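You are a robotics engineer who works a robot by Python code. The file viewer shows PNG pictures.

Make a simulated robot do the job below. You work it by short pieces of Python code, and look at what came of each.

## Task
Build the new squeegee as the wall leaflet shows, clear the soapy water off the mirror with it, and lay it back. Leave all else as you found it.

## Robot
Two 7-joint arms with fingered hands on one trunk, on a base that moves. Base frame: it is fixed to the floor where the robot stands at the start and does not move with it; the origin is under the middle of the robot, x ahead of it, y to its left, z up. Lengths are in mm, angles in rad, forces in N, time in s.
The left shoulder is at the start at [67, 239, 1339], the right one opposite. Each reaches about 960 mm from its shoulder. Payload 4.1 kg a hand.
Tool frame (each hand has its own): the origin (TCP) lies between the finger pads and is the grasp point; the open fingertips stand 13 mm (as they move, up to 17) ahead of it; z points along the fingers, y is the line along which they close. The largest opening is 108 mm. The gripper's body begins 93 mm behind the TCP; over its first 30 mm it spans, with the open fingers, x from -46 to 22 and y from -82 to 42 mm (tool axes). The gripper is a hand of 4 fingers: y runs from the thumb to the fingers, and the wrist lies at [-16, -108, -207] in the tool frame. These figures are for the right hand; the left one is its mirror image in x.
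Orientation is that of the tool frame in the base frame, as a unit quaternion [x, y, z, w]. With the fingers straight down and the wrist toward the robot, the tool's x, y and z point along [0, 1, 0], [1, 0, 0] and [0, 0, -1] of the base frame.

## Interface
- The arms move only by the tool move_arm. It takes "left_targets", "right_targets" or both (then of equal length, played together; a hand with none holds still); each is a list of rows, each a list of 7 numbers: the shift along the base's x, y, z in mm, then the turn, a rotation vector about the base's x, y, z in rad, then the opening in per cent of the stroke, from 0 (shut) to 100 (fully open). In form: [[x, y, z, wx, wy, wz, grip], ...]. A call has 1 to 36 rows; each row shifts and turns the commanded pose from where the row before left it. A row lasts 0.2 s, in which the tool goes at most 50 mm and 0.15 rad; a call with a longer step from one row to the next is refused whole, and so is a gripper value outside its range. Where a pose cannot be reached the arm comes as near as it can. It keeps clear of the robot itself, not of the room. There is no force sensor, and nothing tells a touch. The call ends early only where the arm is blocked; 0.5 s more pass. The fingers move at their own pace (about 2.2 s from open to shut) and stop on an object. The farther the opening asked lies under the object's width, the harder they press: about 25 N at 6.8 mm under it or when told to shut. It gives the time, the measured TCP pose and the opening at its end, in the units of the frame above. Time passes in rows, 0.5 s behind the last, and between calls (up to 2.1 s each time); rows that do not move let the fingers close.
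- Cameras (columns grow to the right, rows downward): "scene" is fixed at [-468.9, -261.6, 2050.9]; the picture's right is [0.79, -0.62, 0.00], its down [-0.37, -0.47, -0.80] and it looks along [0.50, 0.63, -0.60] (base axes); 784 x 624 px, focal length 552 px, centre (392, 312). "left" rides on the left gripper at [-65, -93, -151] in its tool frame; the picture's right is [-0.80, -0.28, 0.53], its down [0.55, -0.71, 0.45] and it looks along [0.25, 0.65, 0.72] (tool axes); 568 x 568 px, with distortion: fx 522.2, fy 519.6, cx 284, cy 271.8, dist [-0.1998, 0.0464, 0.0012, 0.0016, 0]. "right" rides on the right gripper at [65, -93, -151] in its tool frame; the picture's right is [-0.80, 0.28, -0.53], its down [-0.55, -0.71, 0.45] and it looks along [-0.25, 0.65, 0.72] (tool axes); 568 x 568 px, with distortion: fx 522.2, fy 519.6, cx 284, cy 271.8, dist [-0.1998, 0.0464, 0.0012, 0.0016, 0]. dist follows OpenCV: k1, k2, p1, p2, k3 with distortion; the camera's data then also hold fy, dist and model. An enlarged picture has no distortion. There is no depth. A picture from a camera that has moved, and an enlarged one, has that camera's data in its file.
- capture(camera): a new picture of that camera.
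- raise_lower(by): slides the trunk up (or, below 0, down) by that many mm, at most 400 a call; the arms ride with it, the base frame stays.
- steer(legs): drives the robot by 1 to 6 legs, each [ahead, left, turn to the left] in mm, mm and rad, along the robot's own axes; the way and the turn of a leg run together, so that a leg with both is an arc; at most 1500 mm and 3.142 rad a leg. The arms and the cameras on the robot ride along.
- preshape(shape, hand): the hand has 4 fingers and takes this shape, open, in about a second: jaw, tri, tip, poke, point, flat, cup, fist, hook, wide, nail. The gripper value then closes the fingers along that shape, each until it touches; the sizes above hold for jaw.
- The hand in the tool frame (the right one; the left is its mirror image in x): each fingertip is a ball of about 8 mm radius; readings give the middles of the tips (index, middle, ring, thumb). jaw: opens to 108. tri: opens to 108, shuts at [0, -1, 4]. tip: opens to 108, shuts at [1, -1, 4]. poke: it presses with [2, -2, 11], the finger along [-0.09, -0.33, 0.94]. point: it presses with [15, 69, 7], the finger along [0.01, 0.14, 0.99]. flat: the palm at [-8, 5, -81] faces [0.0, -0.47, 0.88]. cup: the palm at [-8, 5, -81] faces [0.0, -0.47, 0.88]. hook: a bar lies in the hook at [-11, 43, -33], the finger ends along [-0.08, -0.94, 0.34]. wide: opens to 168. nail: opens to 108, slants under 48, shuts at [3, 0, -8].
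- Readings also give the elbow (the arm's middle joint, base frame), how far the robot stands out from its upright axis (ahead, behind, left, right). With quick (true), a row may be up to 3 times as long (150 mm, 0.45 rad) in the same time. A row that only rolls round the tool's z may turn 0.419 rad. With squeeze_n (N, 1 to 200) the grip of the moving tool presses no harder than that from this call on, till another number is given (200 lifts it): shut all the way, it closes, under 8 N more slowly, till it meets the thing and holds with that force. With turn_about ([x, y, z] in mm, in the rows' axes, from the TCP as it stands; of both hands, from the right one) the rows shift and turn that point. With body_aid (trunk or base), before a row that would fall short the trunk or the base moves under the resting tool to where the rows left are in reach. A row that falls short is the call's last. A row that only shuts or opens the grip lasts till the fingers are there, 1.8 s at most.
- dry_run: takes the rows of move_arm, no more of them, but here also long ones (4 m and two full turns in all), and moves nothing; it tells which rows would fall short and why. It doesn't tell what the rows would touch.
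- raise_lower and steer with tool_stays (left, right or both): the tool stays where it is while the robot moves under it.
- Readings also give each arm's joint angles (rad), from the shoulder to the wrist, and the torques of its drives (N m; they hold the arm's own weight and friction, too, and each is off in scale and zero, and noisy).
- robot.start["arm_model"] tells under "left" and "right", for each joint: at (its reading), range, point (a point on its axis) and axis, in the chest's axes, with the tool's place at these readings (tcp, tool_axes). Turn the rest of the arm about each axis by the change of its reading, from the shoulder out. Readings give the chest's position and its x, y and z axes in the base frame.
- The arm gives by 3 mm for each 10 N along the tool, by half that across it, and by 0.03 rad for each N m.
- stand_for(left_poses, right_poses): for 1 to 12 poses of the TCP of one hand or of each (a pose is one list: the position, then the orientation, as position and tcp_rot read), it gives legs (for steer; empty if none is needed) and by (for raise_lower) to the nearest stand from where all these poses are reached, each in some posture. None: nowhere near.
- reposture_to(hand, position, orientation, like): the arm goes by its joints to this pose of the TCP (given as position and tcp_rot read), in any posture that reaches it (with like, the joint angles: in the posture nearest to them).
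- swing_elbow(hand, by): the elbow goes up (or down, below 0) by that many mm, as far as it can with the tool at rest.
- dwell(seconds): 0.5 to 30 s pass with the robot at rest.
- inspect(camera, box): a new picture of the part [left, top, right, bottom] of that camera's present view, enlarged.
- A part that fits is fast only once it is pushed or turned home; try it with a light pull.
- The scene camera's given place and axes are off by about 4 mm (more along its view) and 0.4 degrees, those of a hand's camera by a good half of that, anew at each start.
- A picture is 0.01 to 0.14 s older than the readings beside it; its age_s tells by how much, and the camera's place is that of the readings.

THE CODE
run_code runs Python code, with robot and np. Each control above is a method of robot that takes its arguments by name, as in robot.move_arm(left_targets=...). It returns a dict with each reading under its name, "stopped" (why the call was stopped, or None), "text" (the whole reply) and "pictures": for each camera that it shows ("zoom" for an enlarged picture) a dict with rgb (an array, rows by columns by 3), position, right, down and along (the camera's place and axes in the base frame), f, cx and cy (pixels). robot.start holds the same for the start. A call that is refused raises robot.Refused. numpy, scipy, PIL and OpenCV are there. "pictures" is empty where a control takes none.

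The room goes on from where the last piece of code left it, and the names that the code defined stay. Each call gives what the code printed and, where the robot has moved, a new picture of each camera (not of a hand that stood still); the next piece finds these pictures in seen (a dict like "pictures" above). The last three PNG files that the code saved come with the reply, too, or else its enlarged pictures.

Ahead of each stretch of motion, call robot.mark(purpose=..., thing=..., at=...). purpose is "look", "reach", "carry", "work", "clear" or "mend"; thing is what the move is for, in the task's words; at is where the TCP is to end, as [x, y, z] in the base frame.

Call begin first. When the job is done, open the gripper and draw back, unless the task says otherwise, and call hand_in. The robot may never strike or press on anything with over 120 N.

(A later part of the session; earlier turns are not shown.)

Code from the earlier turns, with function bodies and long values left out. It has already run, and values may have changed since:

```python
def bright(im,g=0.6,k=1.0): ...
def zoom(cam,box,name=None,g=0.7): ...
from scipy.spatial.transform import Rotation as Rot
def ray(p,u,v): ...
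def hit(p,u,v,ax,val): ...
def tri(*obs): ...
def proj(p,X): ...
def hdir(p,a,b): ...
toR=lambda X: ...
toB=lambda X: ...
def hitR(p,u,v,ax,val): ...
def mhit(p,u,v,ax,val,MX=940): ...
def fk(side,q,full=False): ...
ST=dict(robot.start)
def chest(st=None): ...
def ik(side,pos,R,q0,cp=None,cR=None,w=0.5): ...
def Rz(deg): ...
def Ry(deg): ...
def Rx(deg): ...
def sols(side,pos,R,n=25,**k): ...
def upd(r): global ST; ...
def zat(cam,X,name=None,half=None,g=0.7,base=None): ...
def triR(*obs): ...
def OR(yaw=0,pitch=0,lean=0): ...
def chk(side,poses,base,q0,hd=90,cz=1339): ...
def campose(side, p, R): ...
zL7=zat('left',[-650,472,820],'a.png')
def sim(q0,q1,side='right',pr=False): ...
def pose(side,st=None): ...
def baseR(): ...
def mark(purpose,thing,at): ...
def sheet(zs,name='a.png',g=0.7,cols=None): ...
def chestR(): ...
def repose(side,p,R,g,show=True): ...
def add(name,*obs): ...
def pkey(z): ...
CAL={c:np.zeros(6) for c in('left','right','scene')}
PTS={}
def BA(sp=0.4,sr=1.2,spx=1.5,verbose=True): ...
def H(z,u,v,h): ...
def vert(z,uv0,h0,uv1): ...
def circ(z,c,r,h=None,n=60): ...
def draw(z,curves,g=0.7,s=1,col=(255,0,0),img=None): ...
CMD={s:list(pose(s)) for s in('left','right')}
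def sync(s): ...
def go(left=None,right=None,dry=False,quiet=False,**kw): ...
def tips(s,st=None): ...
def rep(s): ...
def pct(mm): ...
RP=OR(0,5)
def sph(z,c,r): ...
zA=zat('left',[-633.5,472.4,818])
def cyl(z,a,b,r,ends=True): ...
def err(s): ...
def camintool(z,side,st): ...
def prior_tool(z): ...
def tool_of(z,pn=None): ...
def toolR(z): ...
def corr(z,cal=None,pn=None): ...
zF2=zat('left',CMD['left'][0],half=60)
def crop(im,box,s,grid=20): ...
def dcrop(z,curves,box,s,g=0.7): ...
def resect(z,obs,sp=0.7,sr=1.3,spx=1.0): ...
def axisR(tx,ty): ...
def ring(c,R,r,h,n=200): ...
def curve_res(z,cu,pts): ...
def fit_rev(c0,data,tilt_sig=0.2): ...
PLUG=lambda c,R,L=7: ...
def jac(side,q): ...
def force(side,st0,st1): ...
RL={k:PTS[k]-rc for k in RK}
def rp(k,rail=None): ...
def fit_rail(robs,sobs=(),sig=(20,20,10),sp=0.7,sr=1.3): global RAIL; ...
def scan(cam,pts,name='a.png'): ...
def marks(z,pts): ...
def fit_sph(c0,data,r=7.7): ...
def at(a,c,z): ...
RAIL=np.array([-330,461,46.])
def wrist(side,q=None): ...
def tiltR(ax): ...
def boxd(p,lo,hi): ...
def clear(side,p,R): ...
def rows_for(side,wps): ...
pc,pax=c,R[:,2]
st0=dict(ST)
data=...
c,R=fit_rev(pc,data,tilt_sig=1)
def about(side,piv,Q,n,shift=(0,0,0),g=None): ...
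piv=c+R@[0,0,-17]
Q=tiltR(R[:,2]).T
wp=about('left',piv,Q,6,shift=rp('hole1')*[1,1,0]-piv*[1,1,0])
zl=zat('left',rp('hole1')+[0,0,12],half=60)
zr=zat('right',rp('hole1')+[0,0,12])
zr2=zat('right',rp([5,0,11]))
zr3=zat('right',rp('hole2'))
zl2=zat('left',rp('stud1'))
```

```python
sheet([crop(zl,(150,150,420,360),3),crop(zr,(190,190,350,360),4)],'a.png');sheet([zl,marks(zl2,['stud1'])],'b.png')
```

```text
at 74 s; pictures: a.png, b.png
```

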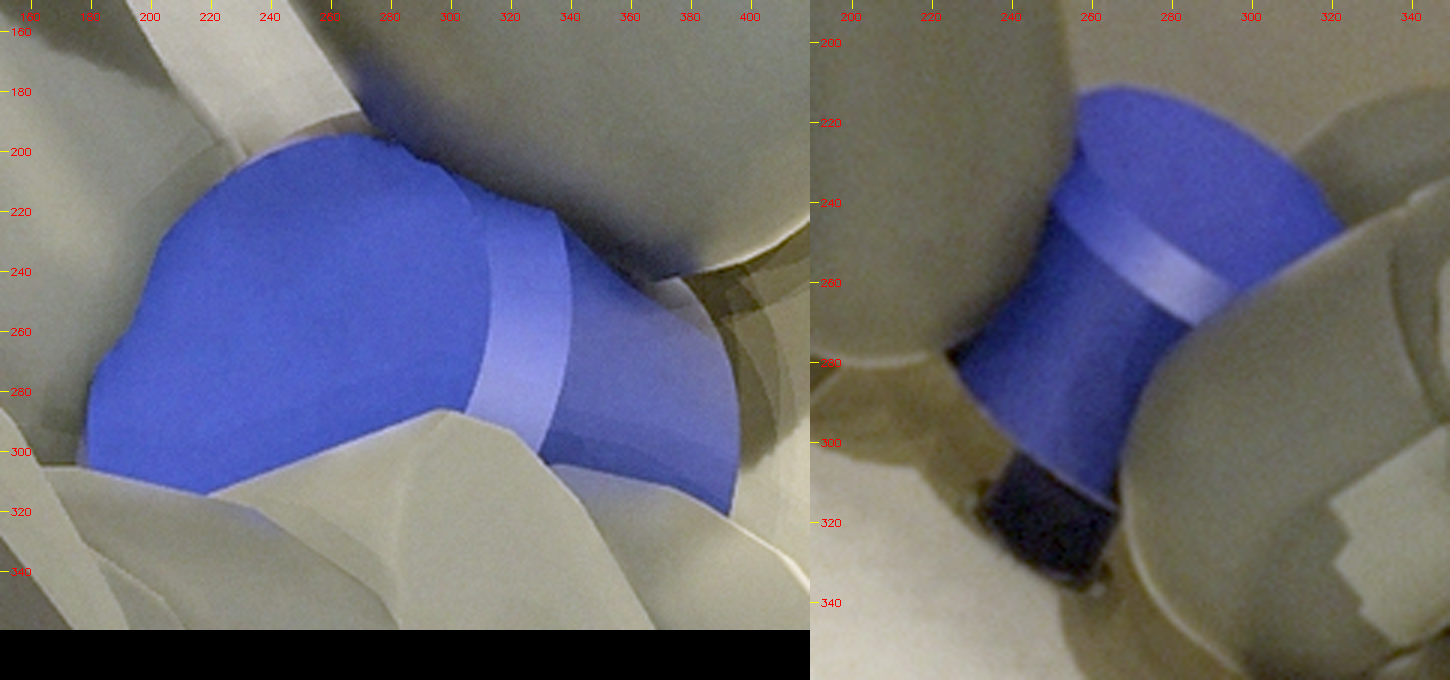

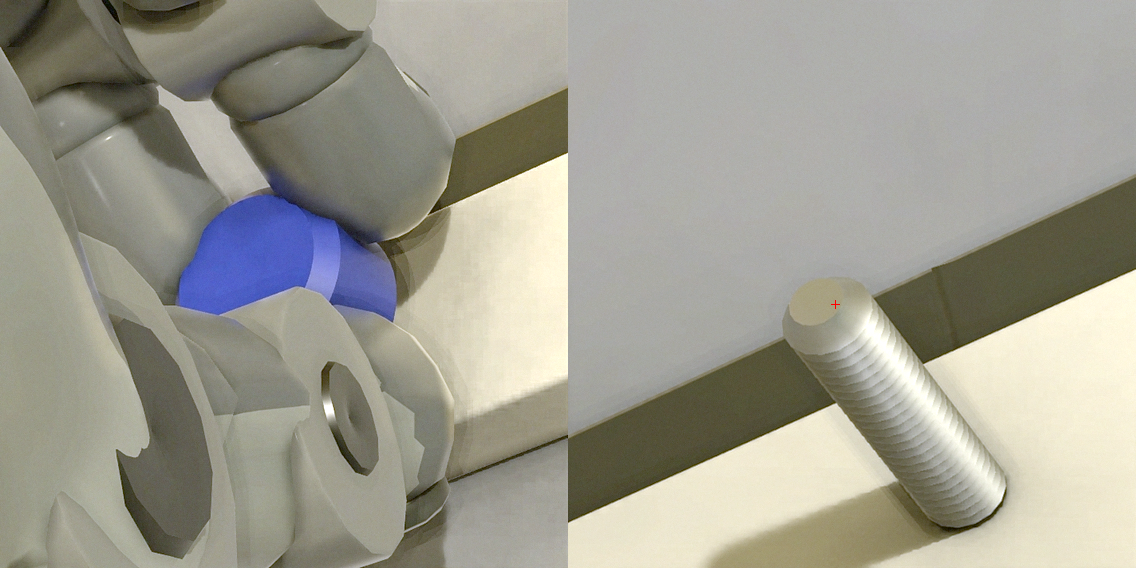

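```python
fit_rail([(zr,'lipF',356,425),(zr,'seamFo',286,514),(zr2,'stud1',345,114),(zr2,'stud2',222,236),(zr2,'seam2',383,383),(zr3,'hole2',292,258),(zr3,'lipN',413,483),(zl2,'stud1',246,301),(zl2,'seam2',368,267)])
data=[(zl,6.5,0,[(266,194),(290,201),(307,219),(313,245),(311,268),(305,286),(180,290),(215,217),(238,201)]),(zl,8,-1.5,[(336,222),(340,248),(337,278),(330,300)]),(zl,8,-10,[(380,246),(391,264),(396,290),(393,318)]),
 (zr,6.5,0,[(258,230),(268,243),(282,254),(296,261),(268,211),(290,217),(310,232)]),(zr,8,-1.5,[(251,241),(265,256),(284,270)]),(zr,8,-10,[(226,282),(237,297),(251,308),(264,315)])]
c,R=fit_rev(pc,data,tilt_sig=1)
print('pin tip',c+R@[0,0,-17],'hole',rp('hole1'),'tool',toolR(zl)[0],'CMD',CMD['left'][0],'axis in tool',toolR(zl)[1].T@R[:,2],'top in tool',toolR(zl)[1].T@(c-toolR(zl)[0]))
sheet([draw(z,PLUG(c,R)+[circ(None,rp('hole1'),3)]) for z in(zl,zr)])
```

```text
left [ 0.13  0.   -0.4   0.81  0.6   0.71]
right [-0.13 -0.   -0.28 -0.55  0.02 -0.65]
RAIL [-325.21  469.66   47.33] res [-0.1 -0.8 -0.4 -0.3  1.6  0.5  0.9  0.4 -0.6  0.9 -3.2  0.   0.3 -0.8  1.7 -0.2 -7.   0.2]
centre [-397.85  535.55  824.21] axis [ 0.02 -0.07  1.  ] rms 1.0
pin tip [-398.13  536.75  807.25] hole [-397.86  536.91  807.74] tool [-398.4   531.2   823.31] CMD [-398.4   532.34  822.53] axis in tool [ 0.01  0.12 -0.99] top in tool [ 1.79  4.1  -0.09]
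at 74 s; pictures: a.png
```

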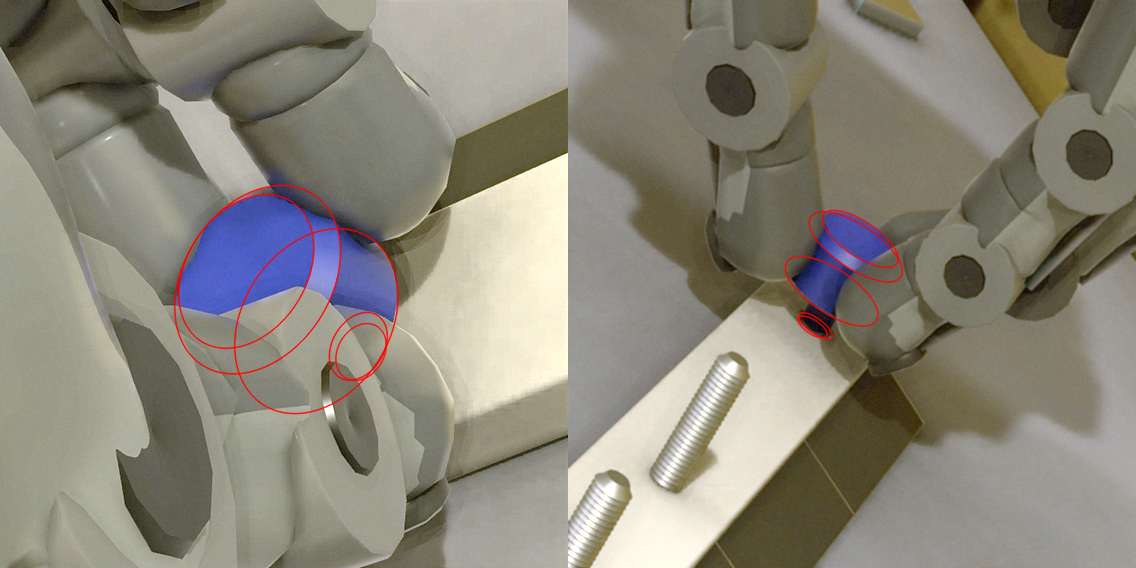

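```python
piv=c+R@[0,0,-17];Q=tiltR(R[:,2]).T;wp=about('left',piv,Q,2)
wp.append((wp[-1][0]-[0,0,5],None,None,4))
mark('work','first blue plug',wp[-1][0]);st0=dict(ST)
r=go(left=wp);print(ST['left_fingertips'],force('left',st0,ST))
zl=zat('left',rp('hole1')+[0,0,12],half=60);zr=zat('right',rp('hole1')+[0,0,12])
sheet([zl,crop(marks(zr,['lipF','seamFo']),(150,170,400,440),3)],'a.png')
```

```text
left t 75.9 tcp [-397.84  532.66  821.9 ] err [ 0.82 -0.78  4.11] rot err mrad [ 0.94 -2.81  2.94] gap 8.4 
   q [ 0.42  0.53 -0.88  1.64  0.29 -0.81  0.53] tau [11.06  5.19  5.78  5.35 -0.82  0.25  0.01] elbow [-690.  161. 1039.]
["left joints allow a turn about the tool's z of: [0.698, -1.745]"]
[[-8.5, 9.3, 4.1], [10.1, 12.0, 2.9], [27.6, -3.8, -71.8], [-1.0, -10.8, 2.3]] [0.98 2.55 4.  ]
at 76 s; pictures: scene, left, a.png
```

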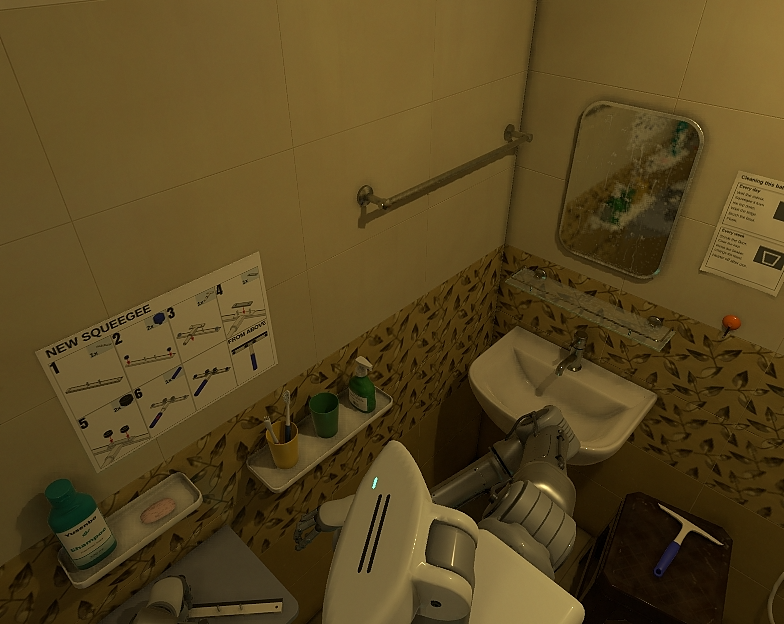

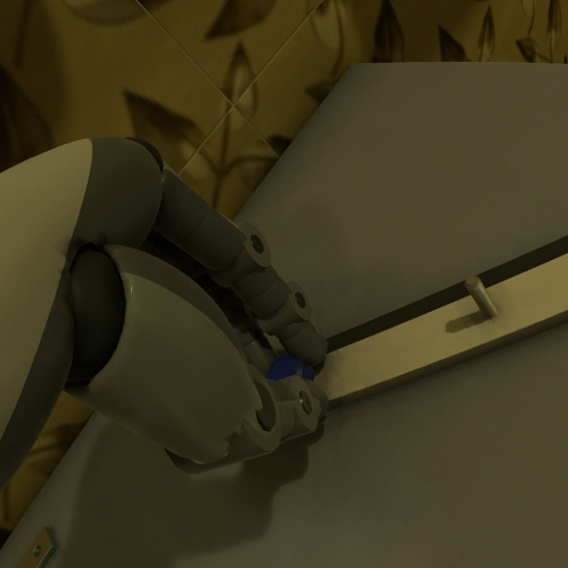

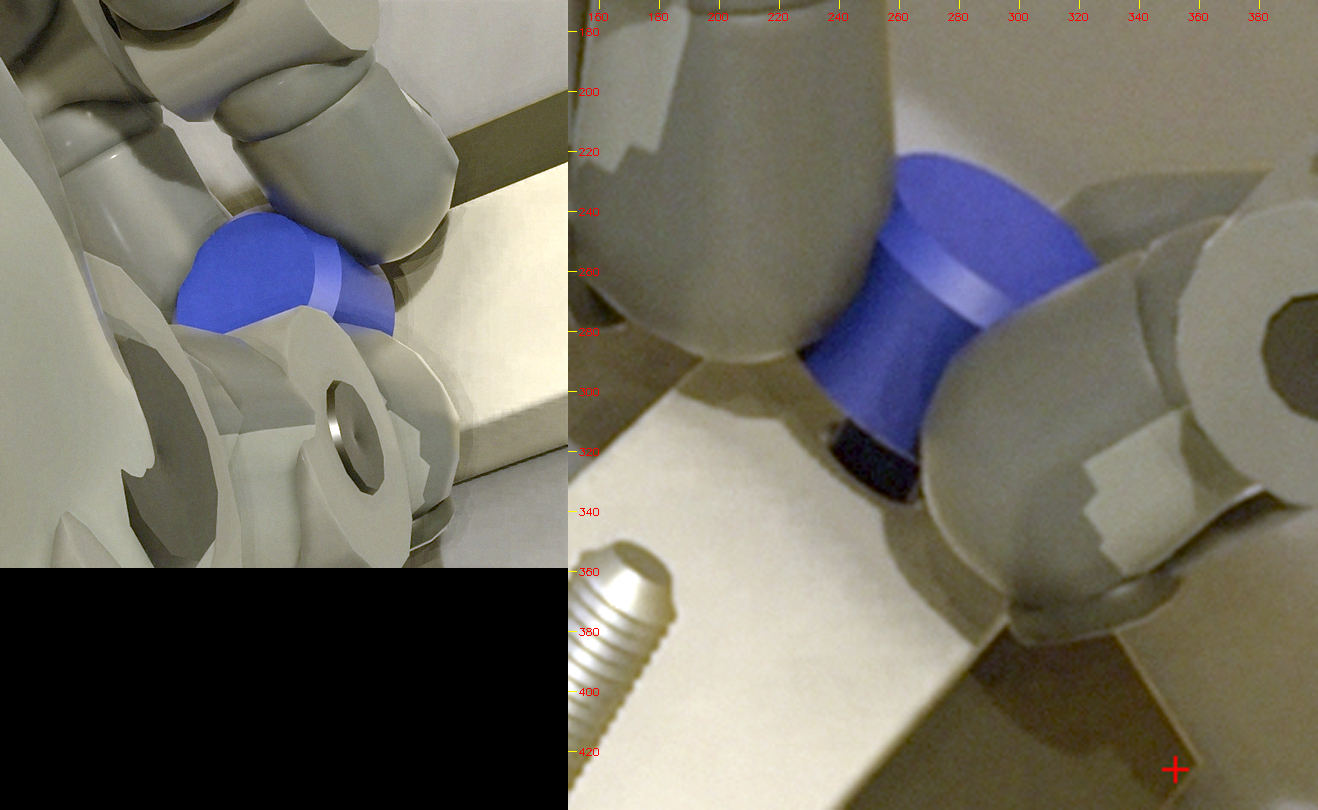

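```python
tg=CMD['left'][0]-[0,0,6];mark('work','first blue plug',tg)
r=go(left=[(tg,None,None,4)]);print(ST['left_fingertips'],force('left',st0,ST))
zl=zat('left',rp('hole1')+[0,0,12],half=60);zr=zat('right',rp('hole1')+[0,0,12])
sheet([zl,crop(marks(zr,['lipF','seamFo']),(150,170,400,440),3)],'a.png')
```

```text
left t 77.2 tcp [-398.17  533.82  817.1 ] err [0.49 0.38 5.31] rot err mrad [ 5.41 -2.17  1.12] gap 8.6 
   q [ 0.42  0.53 -0.88  1.63  0.29 -0.8   0.52] tau [10.06  5.68  4.72  3.14 -0.42 -0.6  -0.02] elbow [-688.  159. 1036.]
["left joints allow a turn about the tool's z of: [0.698, -1.571]"]
[[-8.5, 9.3, 4.1], [10.4, 11.7, 3.3], [27.6, -3.8, -71.8], [-1.2, -11.7, 2.7]] [1.87 2.54 8.56]
at 77 s; pictures: scene, left, a.png
```

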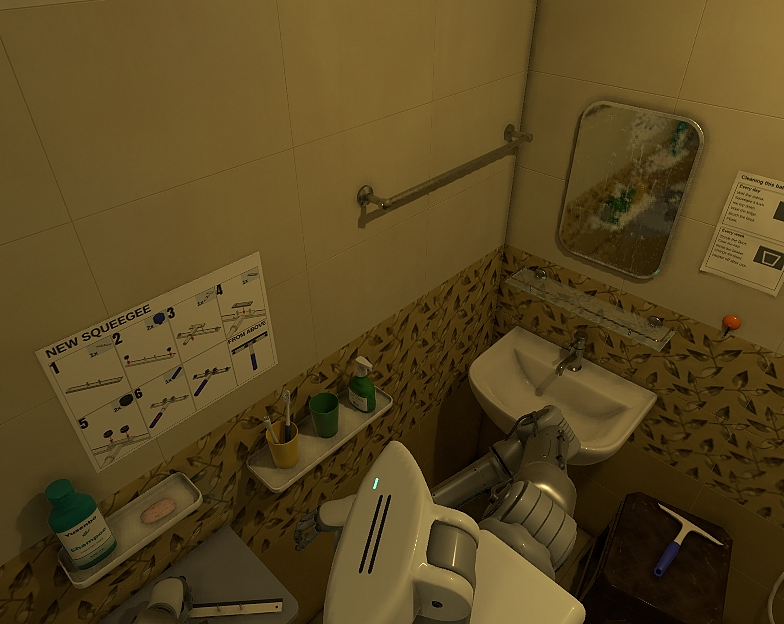

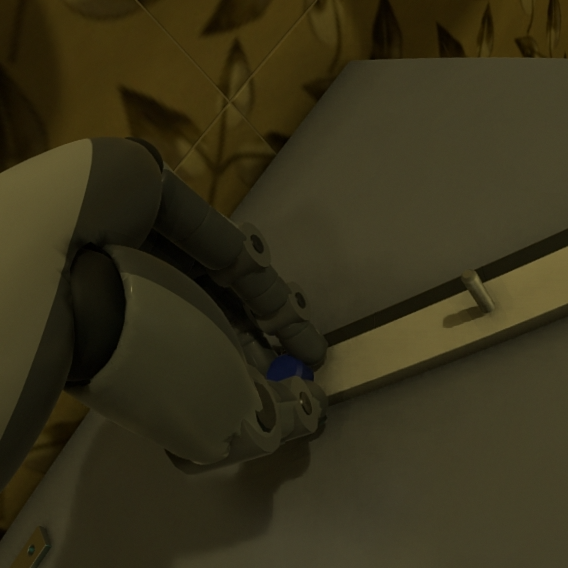

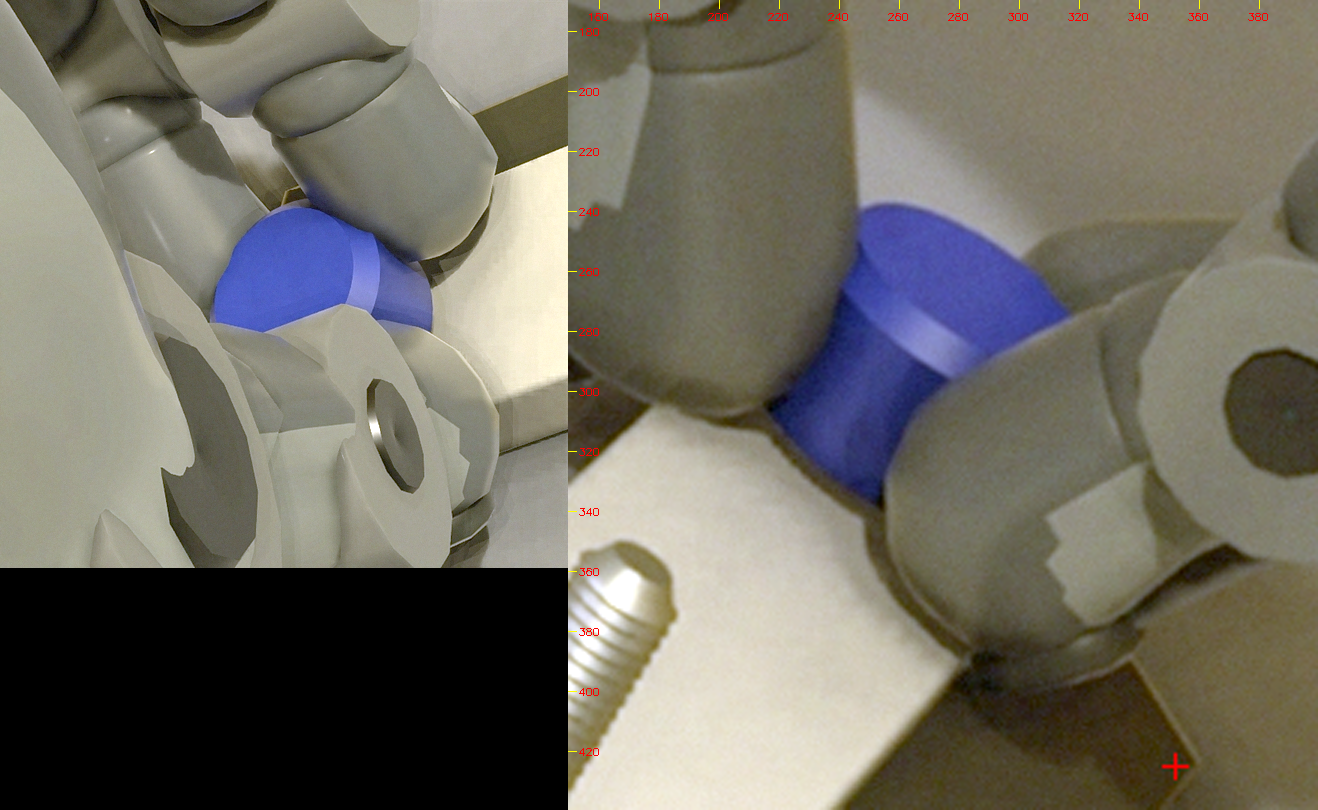

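```python
tg=CMD['left'][0]-[0,0,4];mark('work','first blue plug',tg)
r=go(left=[(tg,None,None,3)]);print(ST['left_fingertips'],force('left',st0,ST))
zl=zat('left',rp('hole1')+[0,0,12],half=60);zr=zat('right',rp('hole1')+[0,0,12])
seated=lambda k:[ring(rp(k)+[0,0,10],np.eye(3),r_,h) for r_,h in((6.5,0),(8,-1.5),(8,-10))]
sheet([zl,crop(marks(zr,['lipF','seamFo']),(150,170,400,440),3)],'a.png')
```

```text
left t 78.3 tcp [-397.8   534.27  816.7 ] err [0.86 0.83 8.91] rot err mrad [ 8.49 -5.39  1.03] gap 8.3 
   q [ 0.42  0.52 -0.88  1.62  0.29 -0.79  0.52] tau [ 7.94  5.94  2.46  1.91  0.48 -1.5  -0.08] elbow [-694.  159. 1037.]
["left joints allow a turn about the tool's z of: [0.698, -1.571]"]
[[-9.5, 8.4, 3.8], [10.4, 11.7, 3.3], [27.6, -3.8, -71.8], [-1.7, -11.1, 3.0]] [ 2.53  6.37 12.1 ]
at 78 s; pictures: scene, a.png
```

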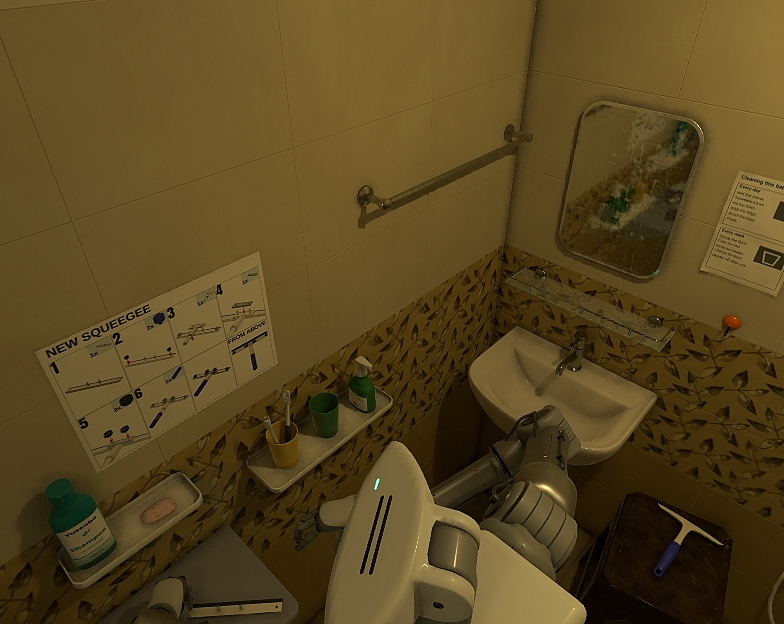

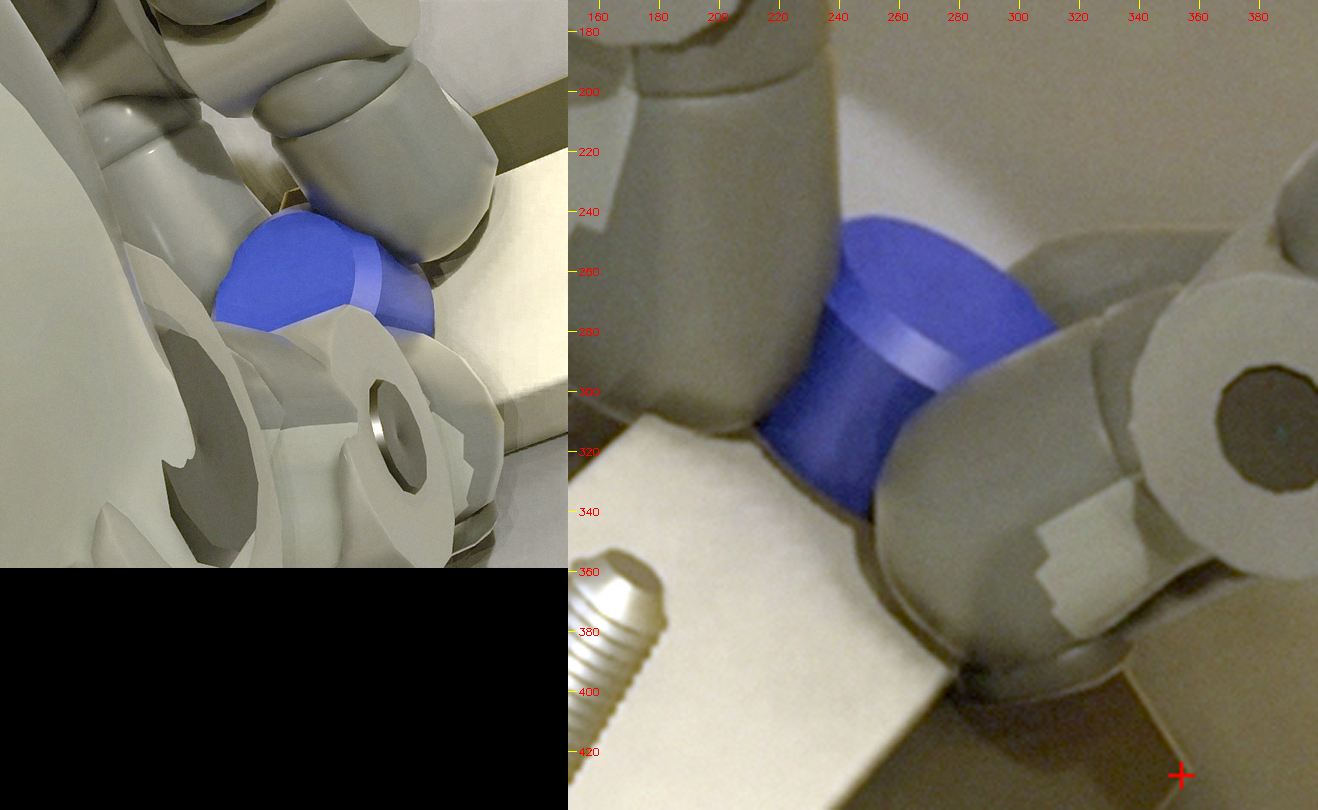

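```python
c0=CMD['left'][0].copy();tg=c0+[0,0,30];mark('clear','first blue plug',tg)
r=go(left=[(c0+[0,0,8],None,pct(22),2),(c0+[0,0,10],None,pct(22),3),(tg,None,pct(22),2)]);print(ST['left_fingertips'])
zl=zat('left',rp('hole1')+[0,0,8],half=60);zr=zat('right',rp('hole1')+[0,0,8]);zr2=zat('right',rp([5,0,11]));zr3=zat('right',rp('hole2'));zl2=zat('left',rp('stud1'))
sheet([marks(zr,['lipF','seamFo','rFF']),marks(zr2,['stud1','stud2']),marks(zr3,['hole2','lipN'])],'a.png')
sheet([zl,crop(zr,(200,200,360,360),4),marks(zl2,['stud1'])],'b.png')
```

```text
left t 80.2 tcp [-397.26  532.47  837.5 ] err [ 1.4  -0.96 -0.29] rot err mrad [ 0.94 -2.81  2.94] gap 24.1 
   q [ 0.44  0.55 -0.88  1.69  0.31 -0.85  0.55] tau [14.61  6.42  8.07  7.01 -1.7   1.33  0.05] elbow [-695.  165. 1048.]
["left joints allow a turn about the tool's z of: [3.665, -1.745]"]
[[-10.2, 18.6, 3.8], [9.0, 19.4, 4.1], [27.2, -8.0, -60.1], [1.4, -20.1, 3.7]]
at 80 s; pictures: scene, left, a.png, b.png
```

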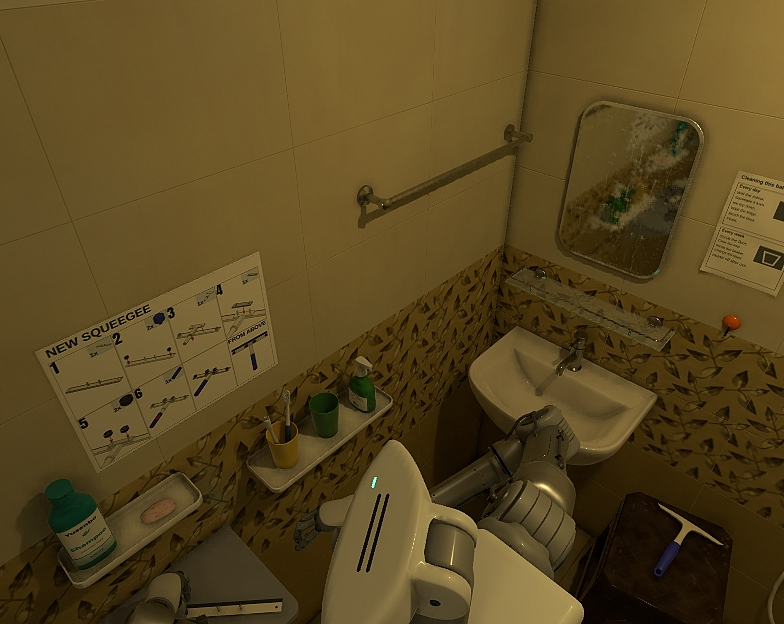

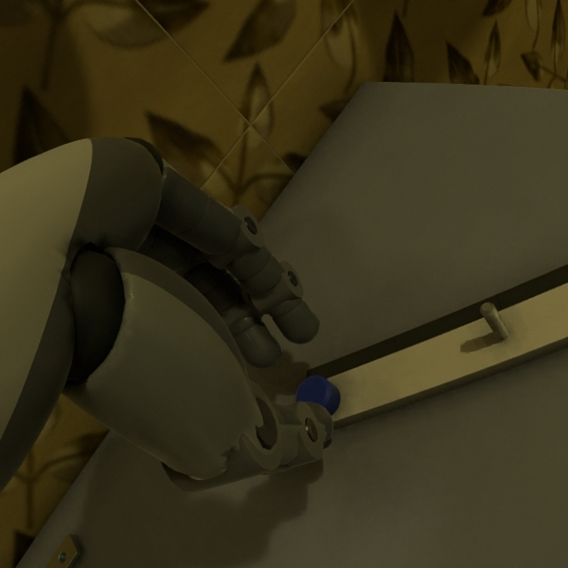

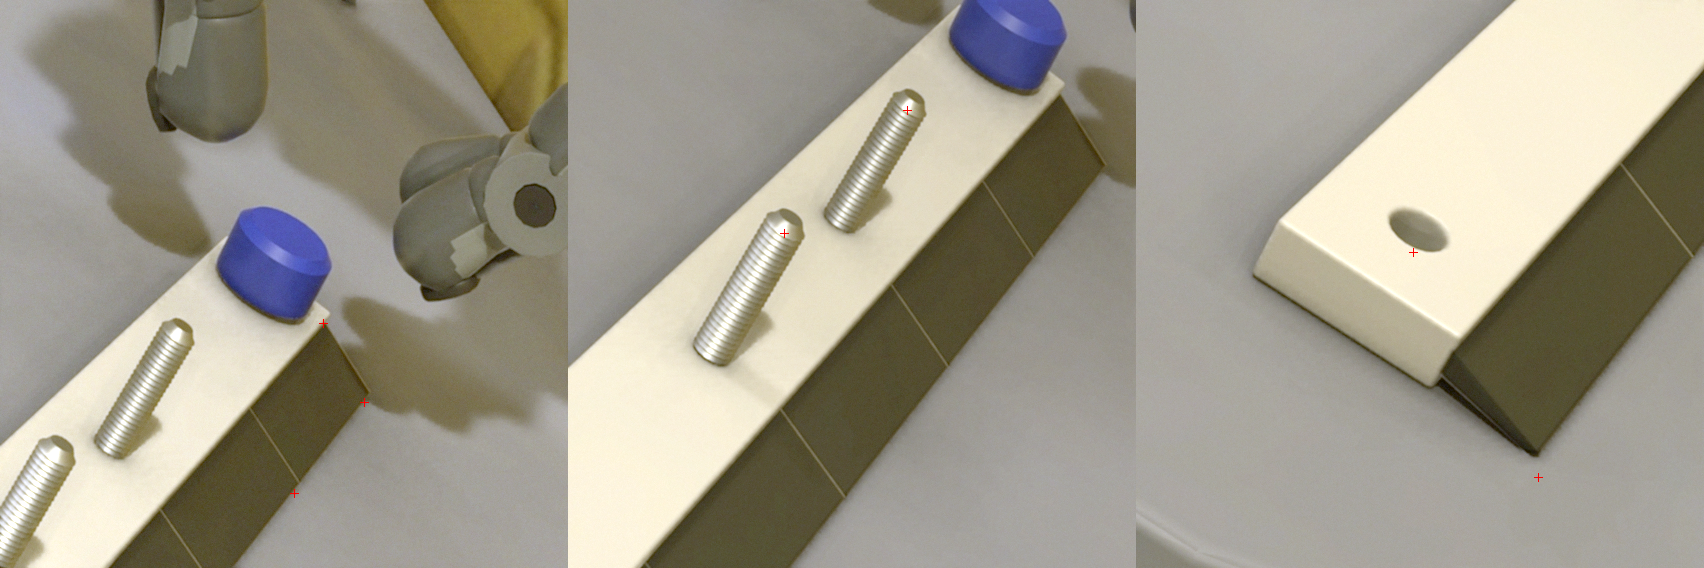

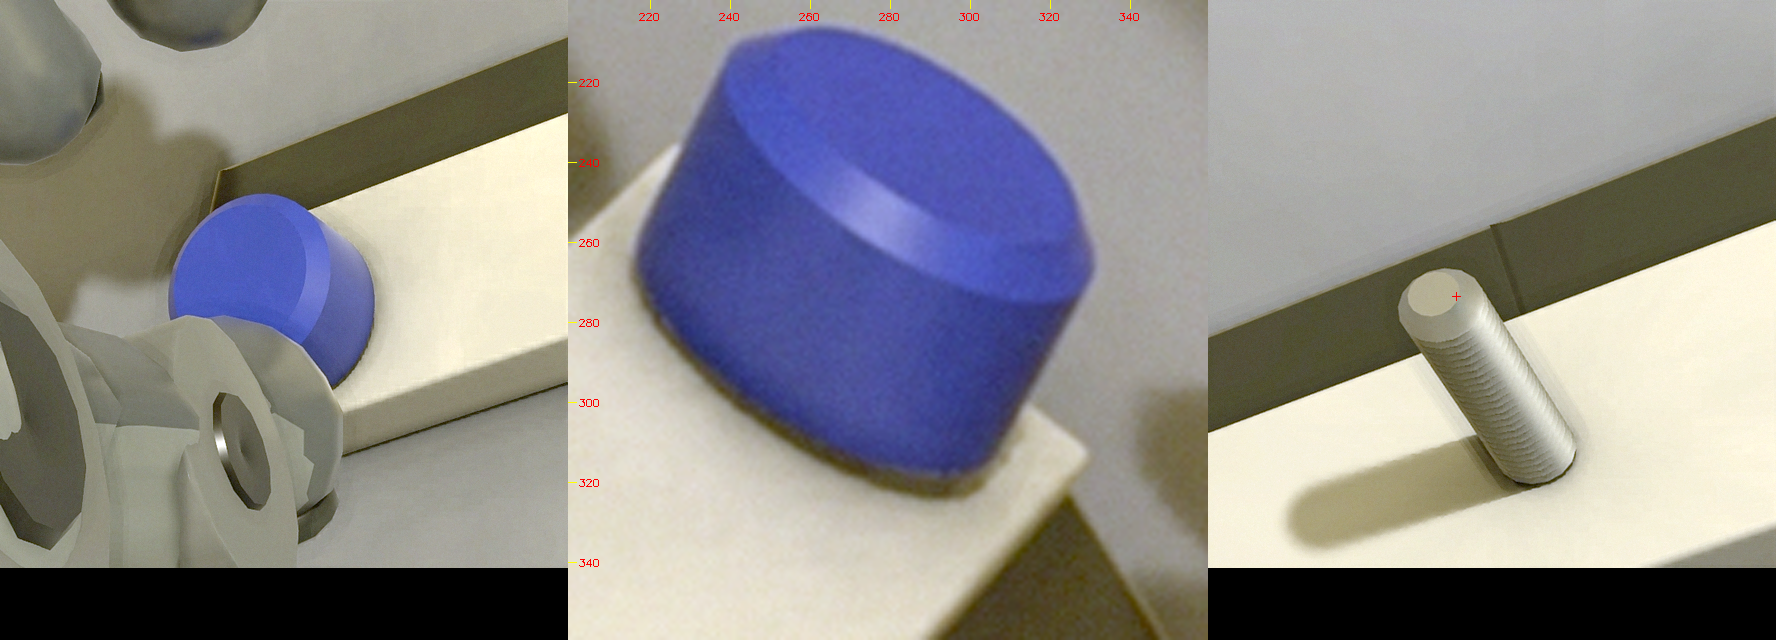

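```python
fit_rail([(zr,'lipF',368,392),(zr,'rFF',329,313),(zr,'seamFo',299,482),(zr2,'stud1',343,97),(zr2,'stud2',220,217),(zr3,'hole2',283,230),(zr3,'lipN',401,455),(zl2,'stud1',225,294),(zl,'lipF',221,170)])
print(toolR(zl)[0],CMD['left'][0]);CMD['left'][0]=toolR(zl)[0].copy()
Rc=OR(RAIL[2]-74);p=rp('hole1')*[1,1,0]-Rc@[0.2,2.0,0]+[0,0,833.]
mark('work','first blue plug',p-[0,0,6])
r=go(left=[(p+[0,0,2],Rc,pct(5),3),(p,Rc,pct(5),3)],squeeze_n=200);st0=dict(ST);print(ST['left_fingertips'])
r=go(left=[(p-[0,0,12],Rc,None,5)]);print(ST['left_fingertips'],force('left',st0,ST))
zl=zat('left',rp('hole1')+[0,0,8],half=60);zr=zat('right',rp('hole1')+[0,0,8]);sheet([zl,crop(marks(zr,['rFF']),(180,150,380,360),3)],'b.png')
```

```text
left [-0.76 -0.2   0.    0.12  0.13 -0.1 ]
right [ 0.77  0.2  -0.62  0.01 -1.19 -0.27]
RAIL [-326.45  470.81   47.1 ] res [ 1.1  0.4 -0.5  0.5 -0.8 -0.5  0.7 -0.4 -0.3  0.1 -2.6  0.5  3.  -0.4  0.1  0.1 -0.1 -0. ]
[-398.88  532.86  838.22] [-398.66  533.43  837.79]
left t 81.9 tcp [-399.16  538.01  833.2 ] err [0.39 1.54 0.2 ] rot err mrad [ 2.6  -5.03  1.74] gap 5.6 
   q [ 0.5   0.52 -0.89  1.65  0.37 -0.98  0.58] tau [14.61  4.96  7.95  7.65 -1.87  1.2   0.16] elbow [-684.  184. 1051.]
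["left joints allow a turn about the tool's z of: [2.269, -2.793]"]
[[-8.6, 8.0, 3.2], [9.6, 4.8, 1.9], [26.9, -8.2, -62.0], [-1.9, -4.4, 1.5]]
left t 83.2 tcp [-398.66  535.3   826.1 ] err [ 0.89 -1.17  5.1 ] rot err mrad [ 5.8  -8.15 -0.24] gap 6.4 
   q [ 0.49  0.52 -0.89  1.63  0.36 -0.96  0.58] tau [12.08  5.31  5.92  4.72 -0.56  0.22  0.01] elbow [-684.  181. 1050.]
["left joints allow a turn about the tool's z of: [2.094, -2.793]"]
[[-10.4, 10.3, 3.9], [8.9, 10.3, 3.7], [27.4, -8.2, -60.7], [-1.1, -11.0, 3.5]] [0.23 1.78 7.69]
at 83 s; pictures: scene, left, b.png
```

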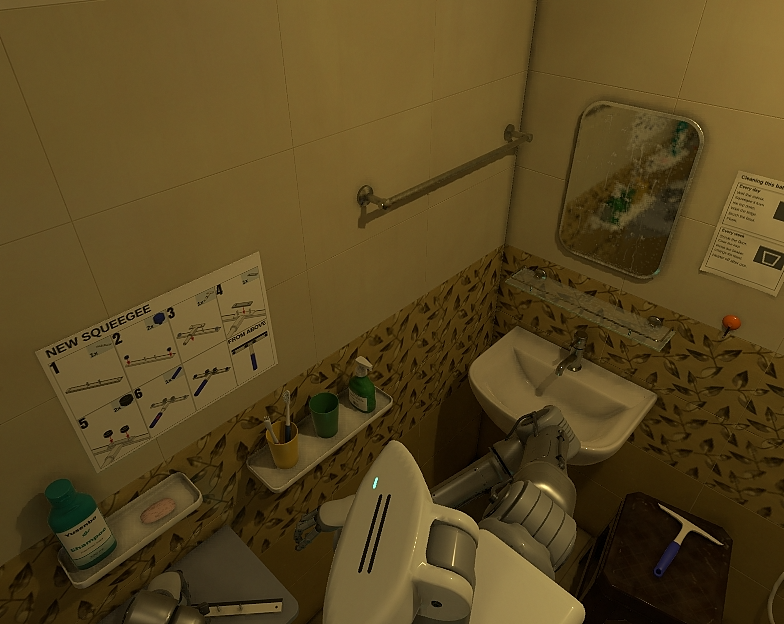

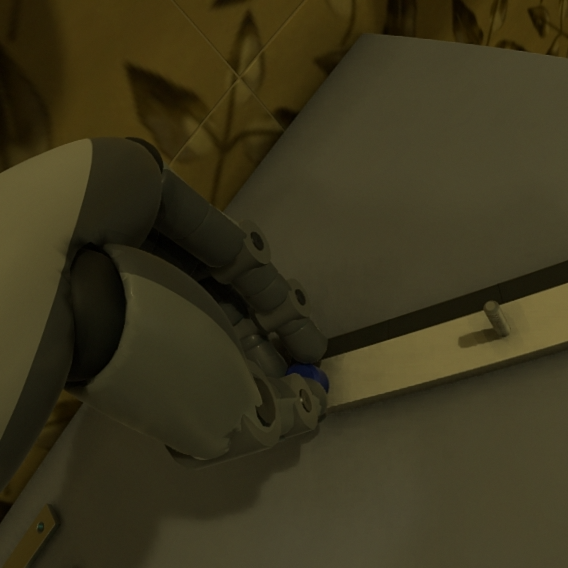

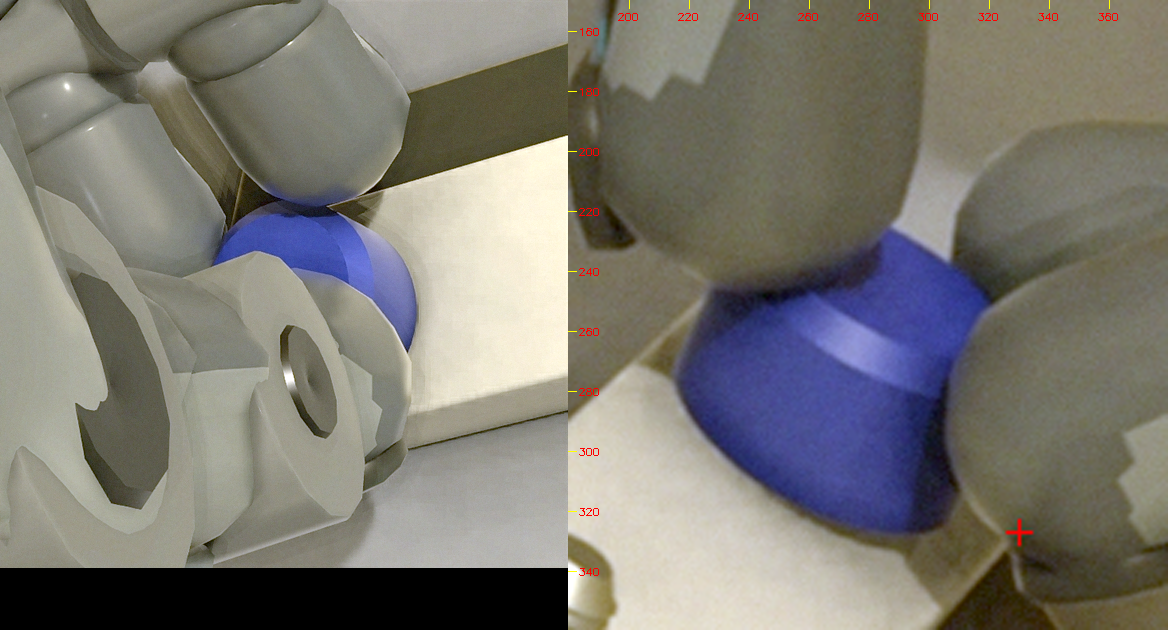

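```python
pl2=H(zL7,141,458,820.6)+(H(zA,254,288,820.6)-H(zL7,346,173.5,820.6));print(pl2,PTS['plug1'],PTS['nut1'],PTS['nut2'],PTS['trayFR'])
c0=CMD['left'][0].copy()
r=go(left=[(c0-[0,0,2.5],None,None,2)],quiet=True)
hv=np.array([pl2[0]+0.5,pl2[1]-1.8,840.]);mark('reach','second blue plug',hv)
r=go(left=[(c0+[0,0,14],None,None,2),(c0+[-25,-8,38],None,pct(22),2),(hv+[25,5,20],RP,None,6),(hv,RP,None,2)]);print(ST['left_fingertips'])
zl=zat('left',pl2+[15,0,-5],half=70);zB=zat('left',PTS['nut2']);zC=zat('left',PTS['nut1']);zD=zat('left',[-556,552,805],half=55);zE=zat('left',[-578,625,803],half=55)
sheet([draw(zl,[circ(None,pl2,6.5)]),marks(zB,[PTS['nut2']]),marks(zC,[PTS['nut1']])],'a.png');sheet([marks(zD,[PTS['neckA'],PTS['neckB']]),marks(zE,[PTS['plateA'],PTS['plateB']])],'b.png')
```

```text
[-675.35  471.95  820.6 ] [-632.52  470.83  822.29] [-554.57  472.16  818.77] [-592.56  471.77  819.41] [-543.24  486.68  802.37]
["left joints allow a turn about the tool's z of: [2.094, -2.793]"]
left t 87.3 tcp [-673.01  472.77  838.5 ] err [ 1.84  2.62 -1.5 ] rot err mrad [ 2.99 -0.6  -2.05] gap 22.7 
   q [ 0.06  0.84 -0.53  1.84  0.23 -0.85  0.81] tau [ 9.34  9.99  8.19  6.51 -1.96  0.98  0.25] elbow [-809.   26. 1073.]
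["left joints allow a turn about the tool's z of: [0.698, -3.491]"]
[[-9.9, 17.6, 4.1], [9.6, 17.7, 4.2], [27.4, -8.2, -60.7], [1.0, -19.6, 2.4]]
at 87 s; pictures: scene, left, a.png, b.png
```

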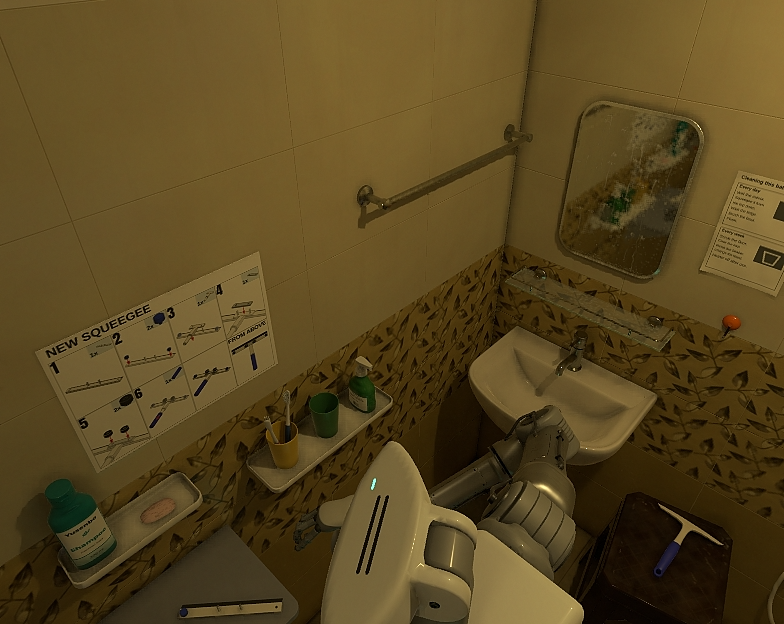

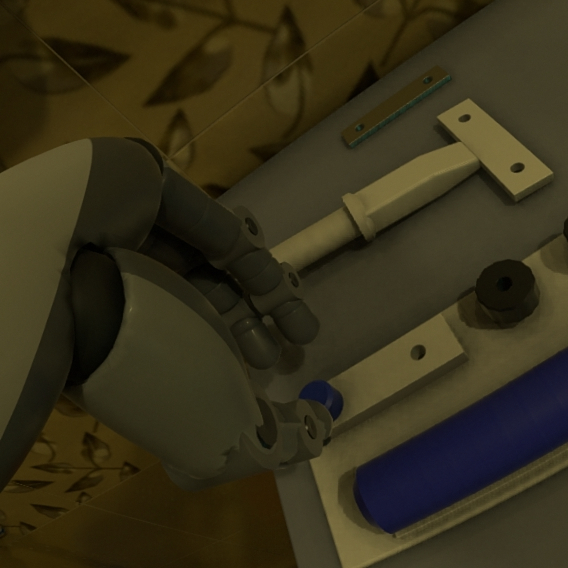

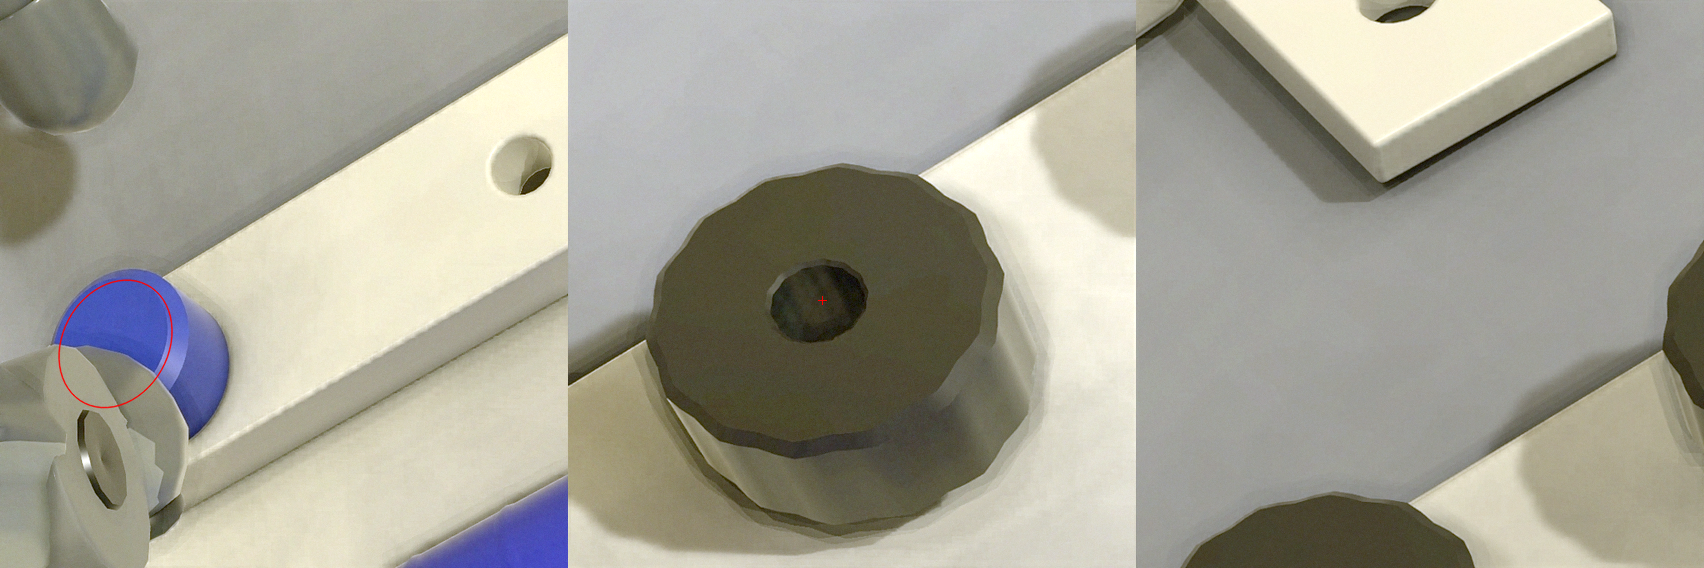

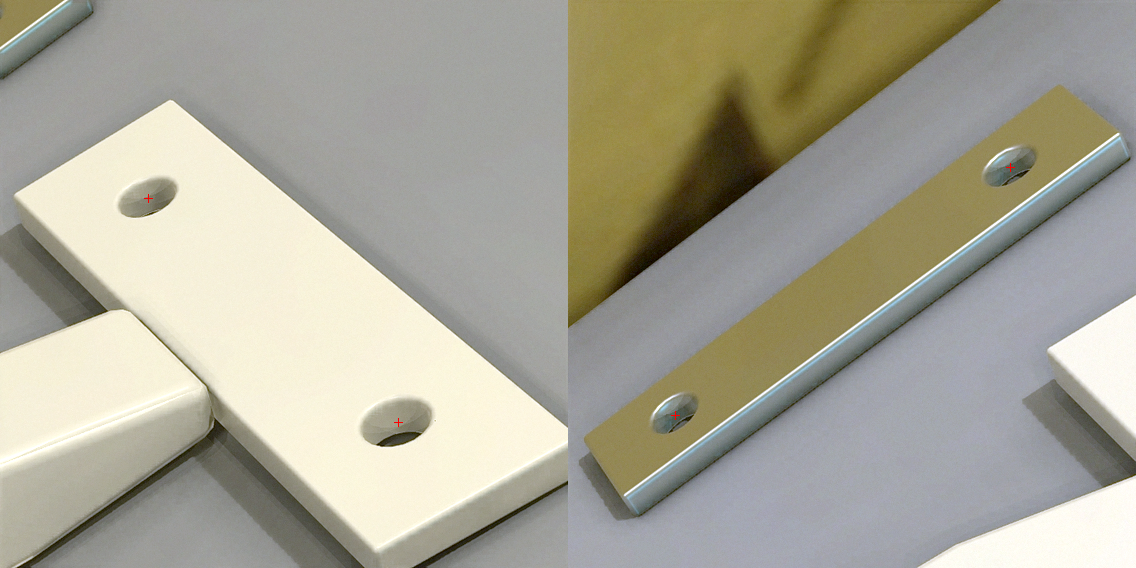

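```python
add('nut2',(zB,249,301));add('neckA',(zD,147,197));add('neckB',(zD,396,421));add('plateA',(zE,442,166));add('plateB',(zE,106,413))
add('plug2',(zl,111.5,343),(zL7,141,458));add('sock1',(zl,521,165),(zF2,461,419));add('nut2',*[])
zold=dict(PTS);BA(sp=0.7,sr=1.3,spx=1.0,verbose=False)
for k in('hole1','neckA','plateA','nut1','nut2','plug1','plug2','sock1','trayFR'): print(k,PTS[k],PTS[k]-zold.get(k,PTS[k]))
print(toolR(zl)[0],CMD['left'][0],CAL)
```

```text
hole1 [-286.37  598.53  807.76] [ 0.09 -0.06  0.01]
neckA [-555.29  575.27  805.74] [ 0.08 -0.07  0.01]
plateA [-552.43  624.76  803.69] [ 0.1  -0.08  0.02]
nut1 [-554.49  472.1   818.75] [ 0.08 -0.06 -0.02]
nut2 [-592.5   471.79  819.29] [ 0.06  0.01 -0.11]
plug1 [-632.45  470.78  822.27] [ 0.07 -0.04 -0.02]
plug2 [-674.49  470.75  822.27] [0. 0. 0.]
sock1 [-632.36  470.09  813.41] [0. 0. 0.]
trayFR [-543.15  486.62  802.38] [ 0.08 -0.06  0.  ]
[-673.73  472.29  838.94] [-674.85  470.15  840.  ] {'left': array([-0.79, -0.12, -0.9 ,  0.84, -0.64, -0.31]), 'right': array([-1.32, -0.57,  1.25,  1.28, -2.06,  2.41]), 'scene': array([-1.74,  3.43, -1.16,  2.16,  3.98, -1.98])}
at 87 s; pictures: none, as the robot has not moved
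```

```python
CMD['left'][0]=toolR(zl)[0].copy()
tg=np.array([-674.0,468.95,822.9]);mark('reach','second blue plug',tg)
r=go(left=[(tg+[0,0,7],RP,None,2),(tg,RP,None,2),(None,None,0,1)],squeeze_n=14);print(ST['left_fingertips'])
zF=zat('left',CMD['left'][0],half=60)
Rn=OR(RAIL[2]-102,5);hv=rp('hole2')-Rn@[0.3,3.2,0];hv[2]=830.
mark('carry','second blue plug',hv)
r=go(left=[(tg+[0,0,10],RP,0,2),(tg+[15,-2,32],RP,0,1),(hv+[-40,5,32],Rn,0,9),(hv+[-6,0,14],Rn,0,2),(hv,Rn,0,2)]);print(ST['left_fingertips'])
zl=zat('left',hv-[0,0,6],half=60);zr=zat('right',rp('hole2')+[0,0,10]);zr2=zat('right',rp([5,0,11]))
sheet([zF,zl,marks(zr,['hole2','lipN'])],'a.png');sheet([marks(zr2,['stud1','stud2'])],'b.png')
```

```text
left t 90.3 tcp [-674.39  466.91  824.7 ] err [-0.39 -2.04  1.8 ] rot err mrad [ 4.98 -0.75 -2.06] gap 8.0 
   q [ 0.04  0.82 -0.53  1.81  0.2  -0.82  0.81] tau [ 8.02 10.15  6.81  6.88 -1.34  0.52  0.19] elbow [-801.   21. 1065.]
["left joints allow a turn about the tool's z of: [0.698, -3.491]"]
[[-9.1, 10.3, 3.8], [8.9, 10.0, 3.7], [26.0, -7.2, -67.1], [-0.3, -12.4, 2.7]]
left t 94.7 tcp [-256.75  399.64  832.8 ] err [-0.24 -1.55  2.8 ] rot err mrad [-1.42 -5.8   0.68] gap 8.4 
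   q [ 0.45  0.46 -1.12  1.87  0.33 -0.91  0.4 ] tau [12.82  2.65  7.11  7.88 -1.66  1.31  0.17] elbow [-663.  160. 1028.]
["left joints allow a turn about the tool's z of: [4.887, -1.396]"]
[[-10.0, 9.6, 4.0], [9.8, 9.9, 3.9], [27.3, -4.7, -71.3], [-1.1, -11.4, 2.1]]
at 95 s; pictures: scene, left, a.png, b.png
```

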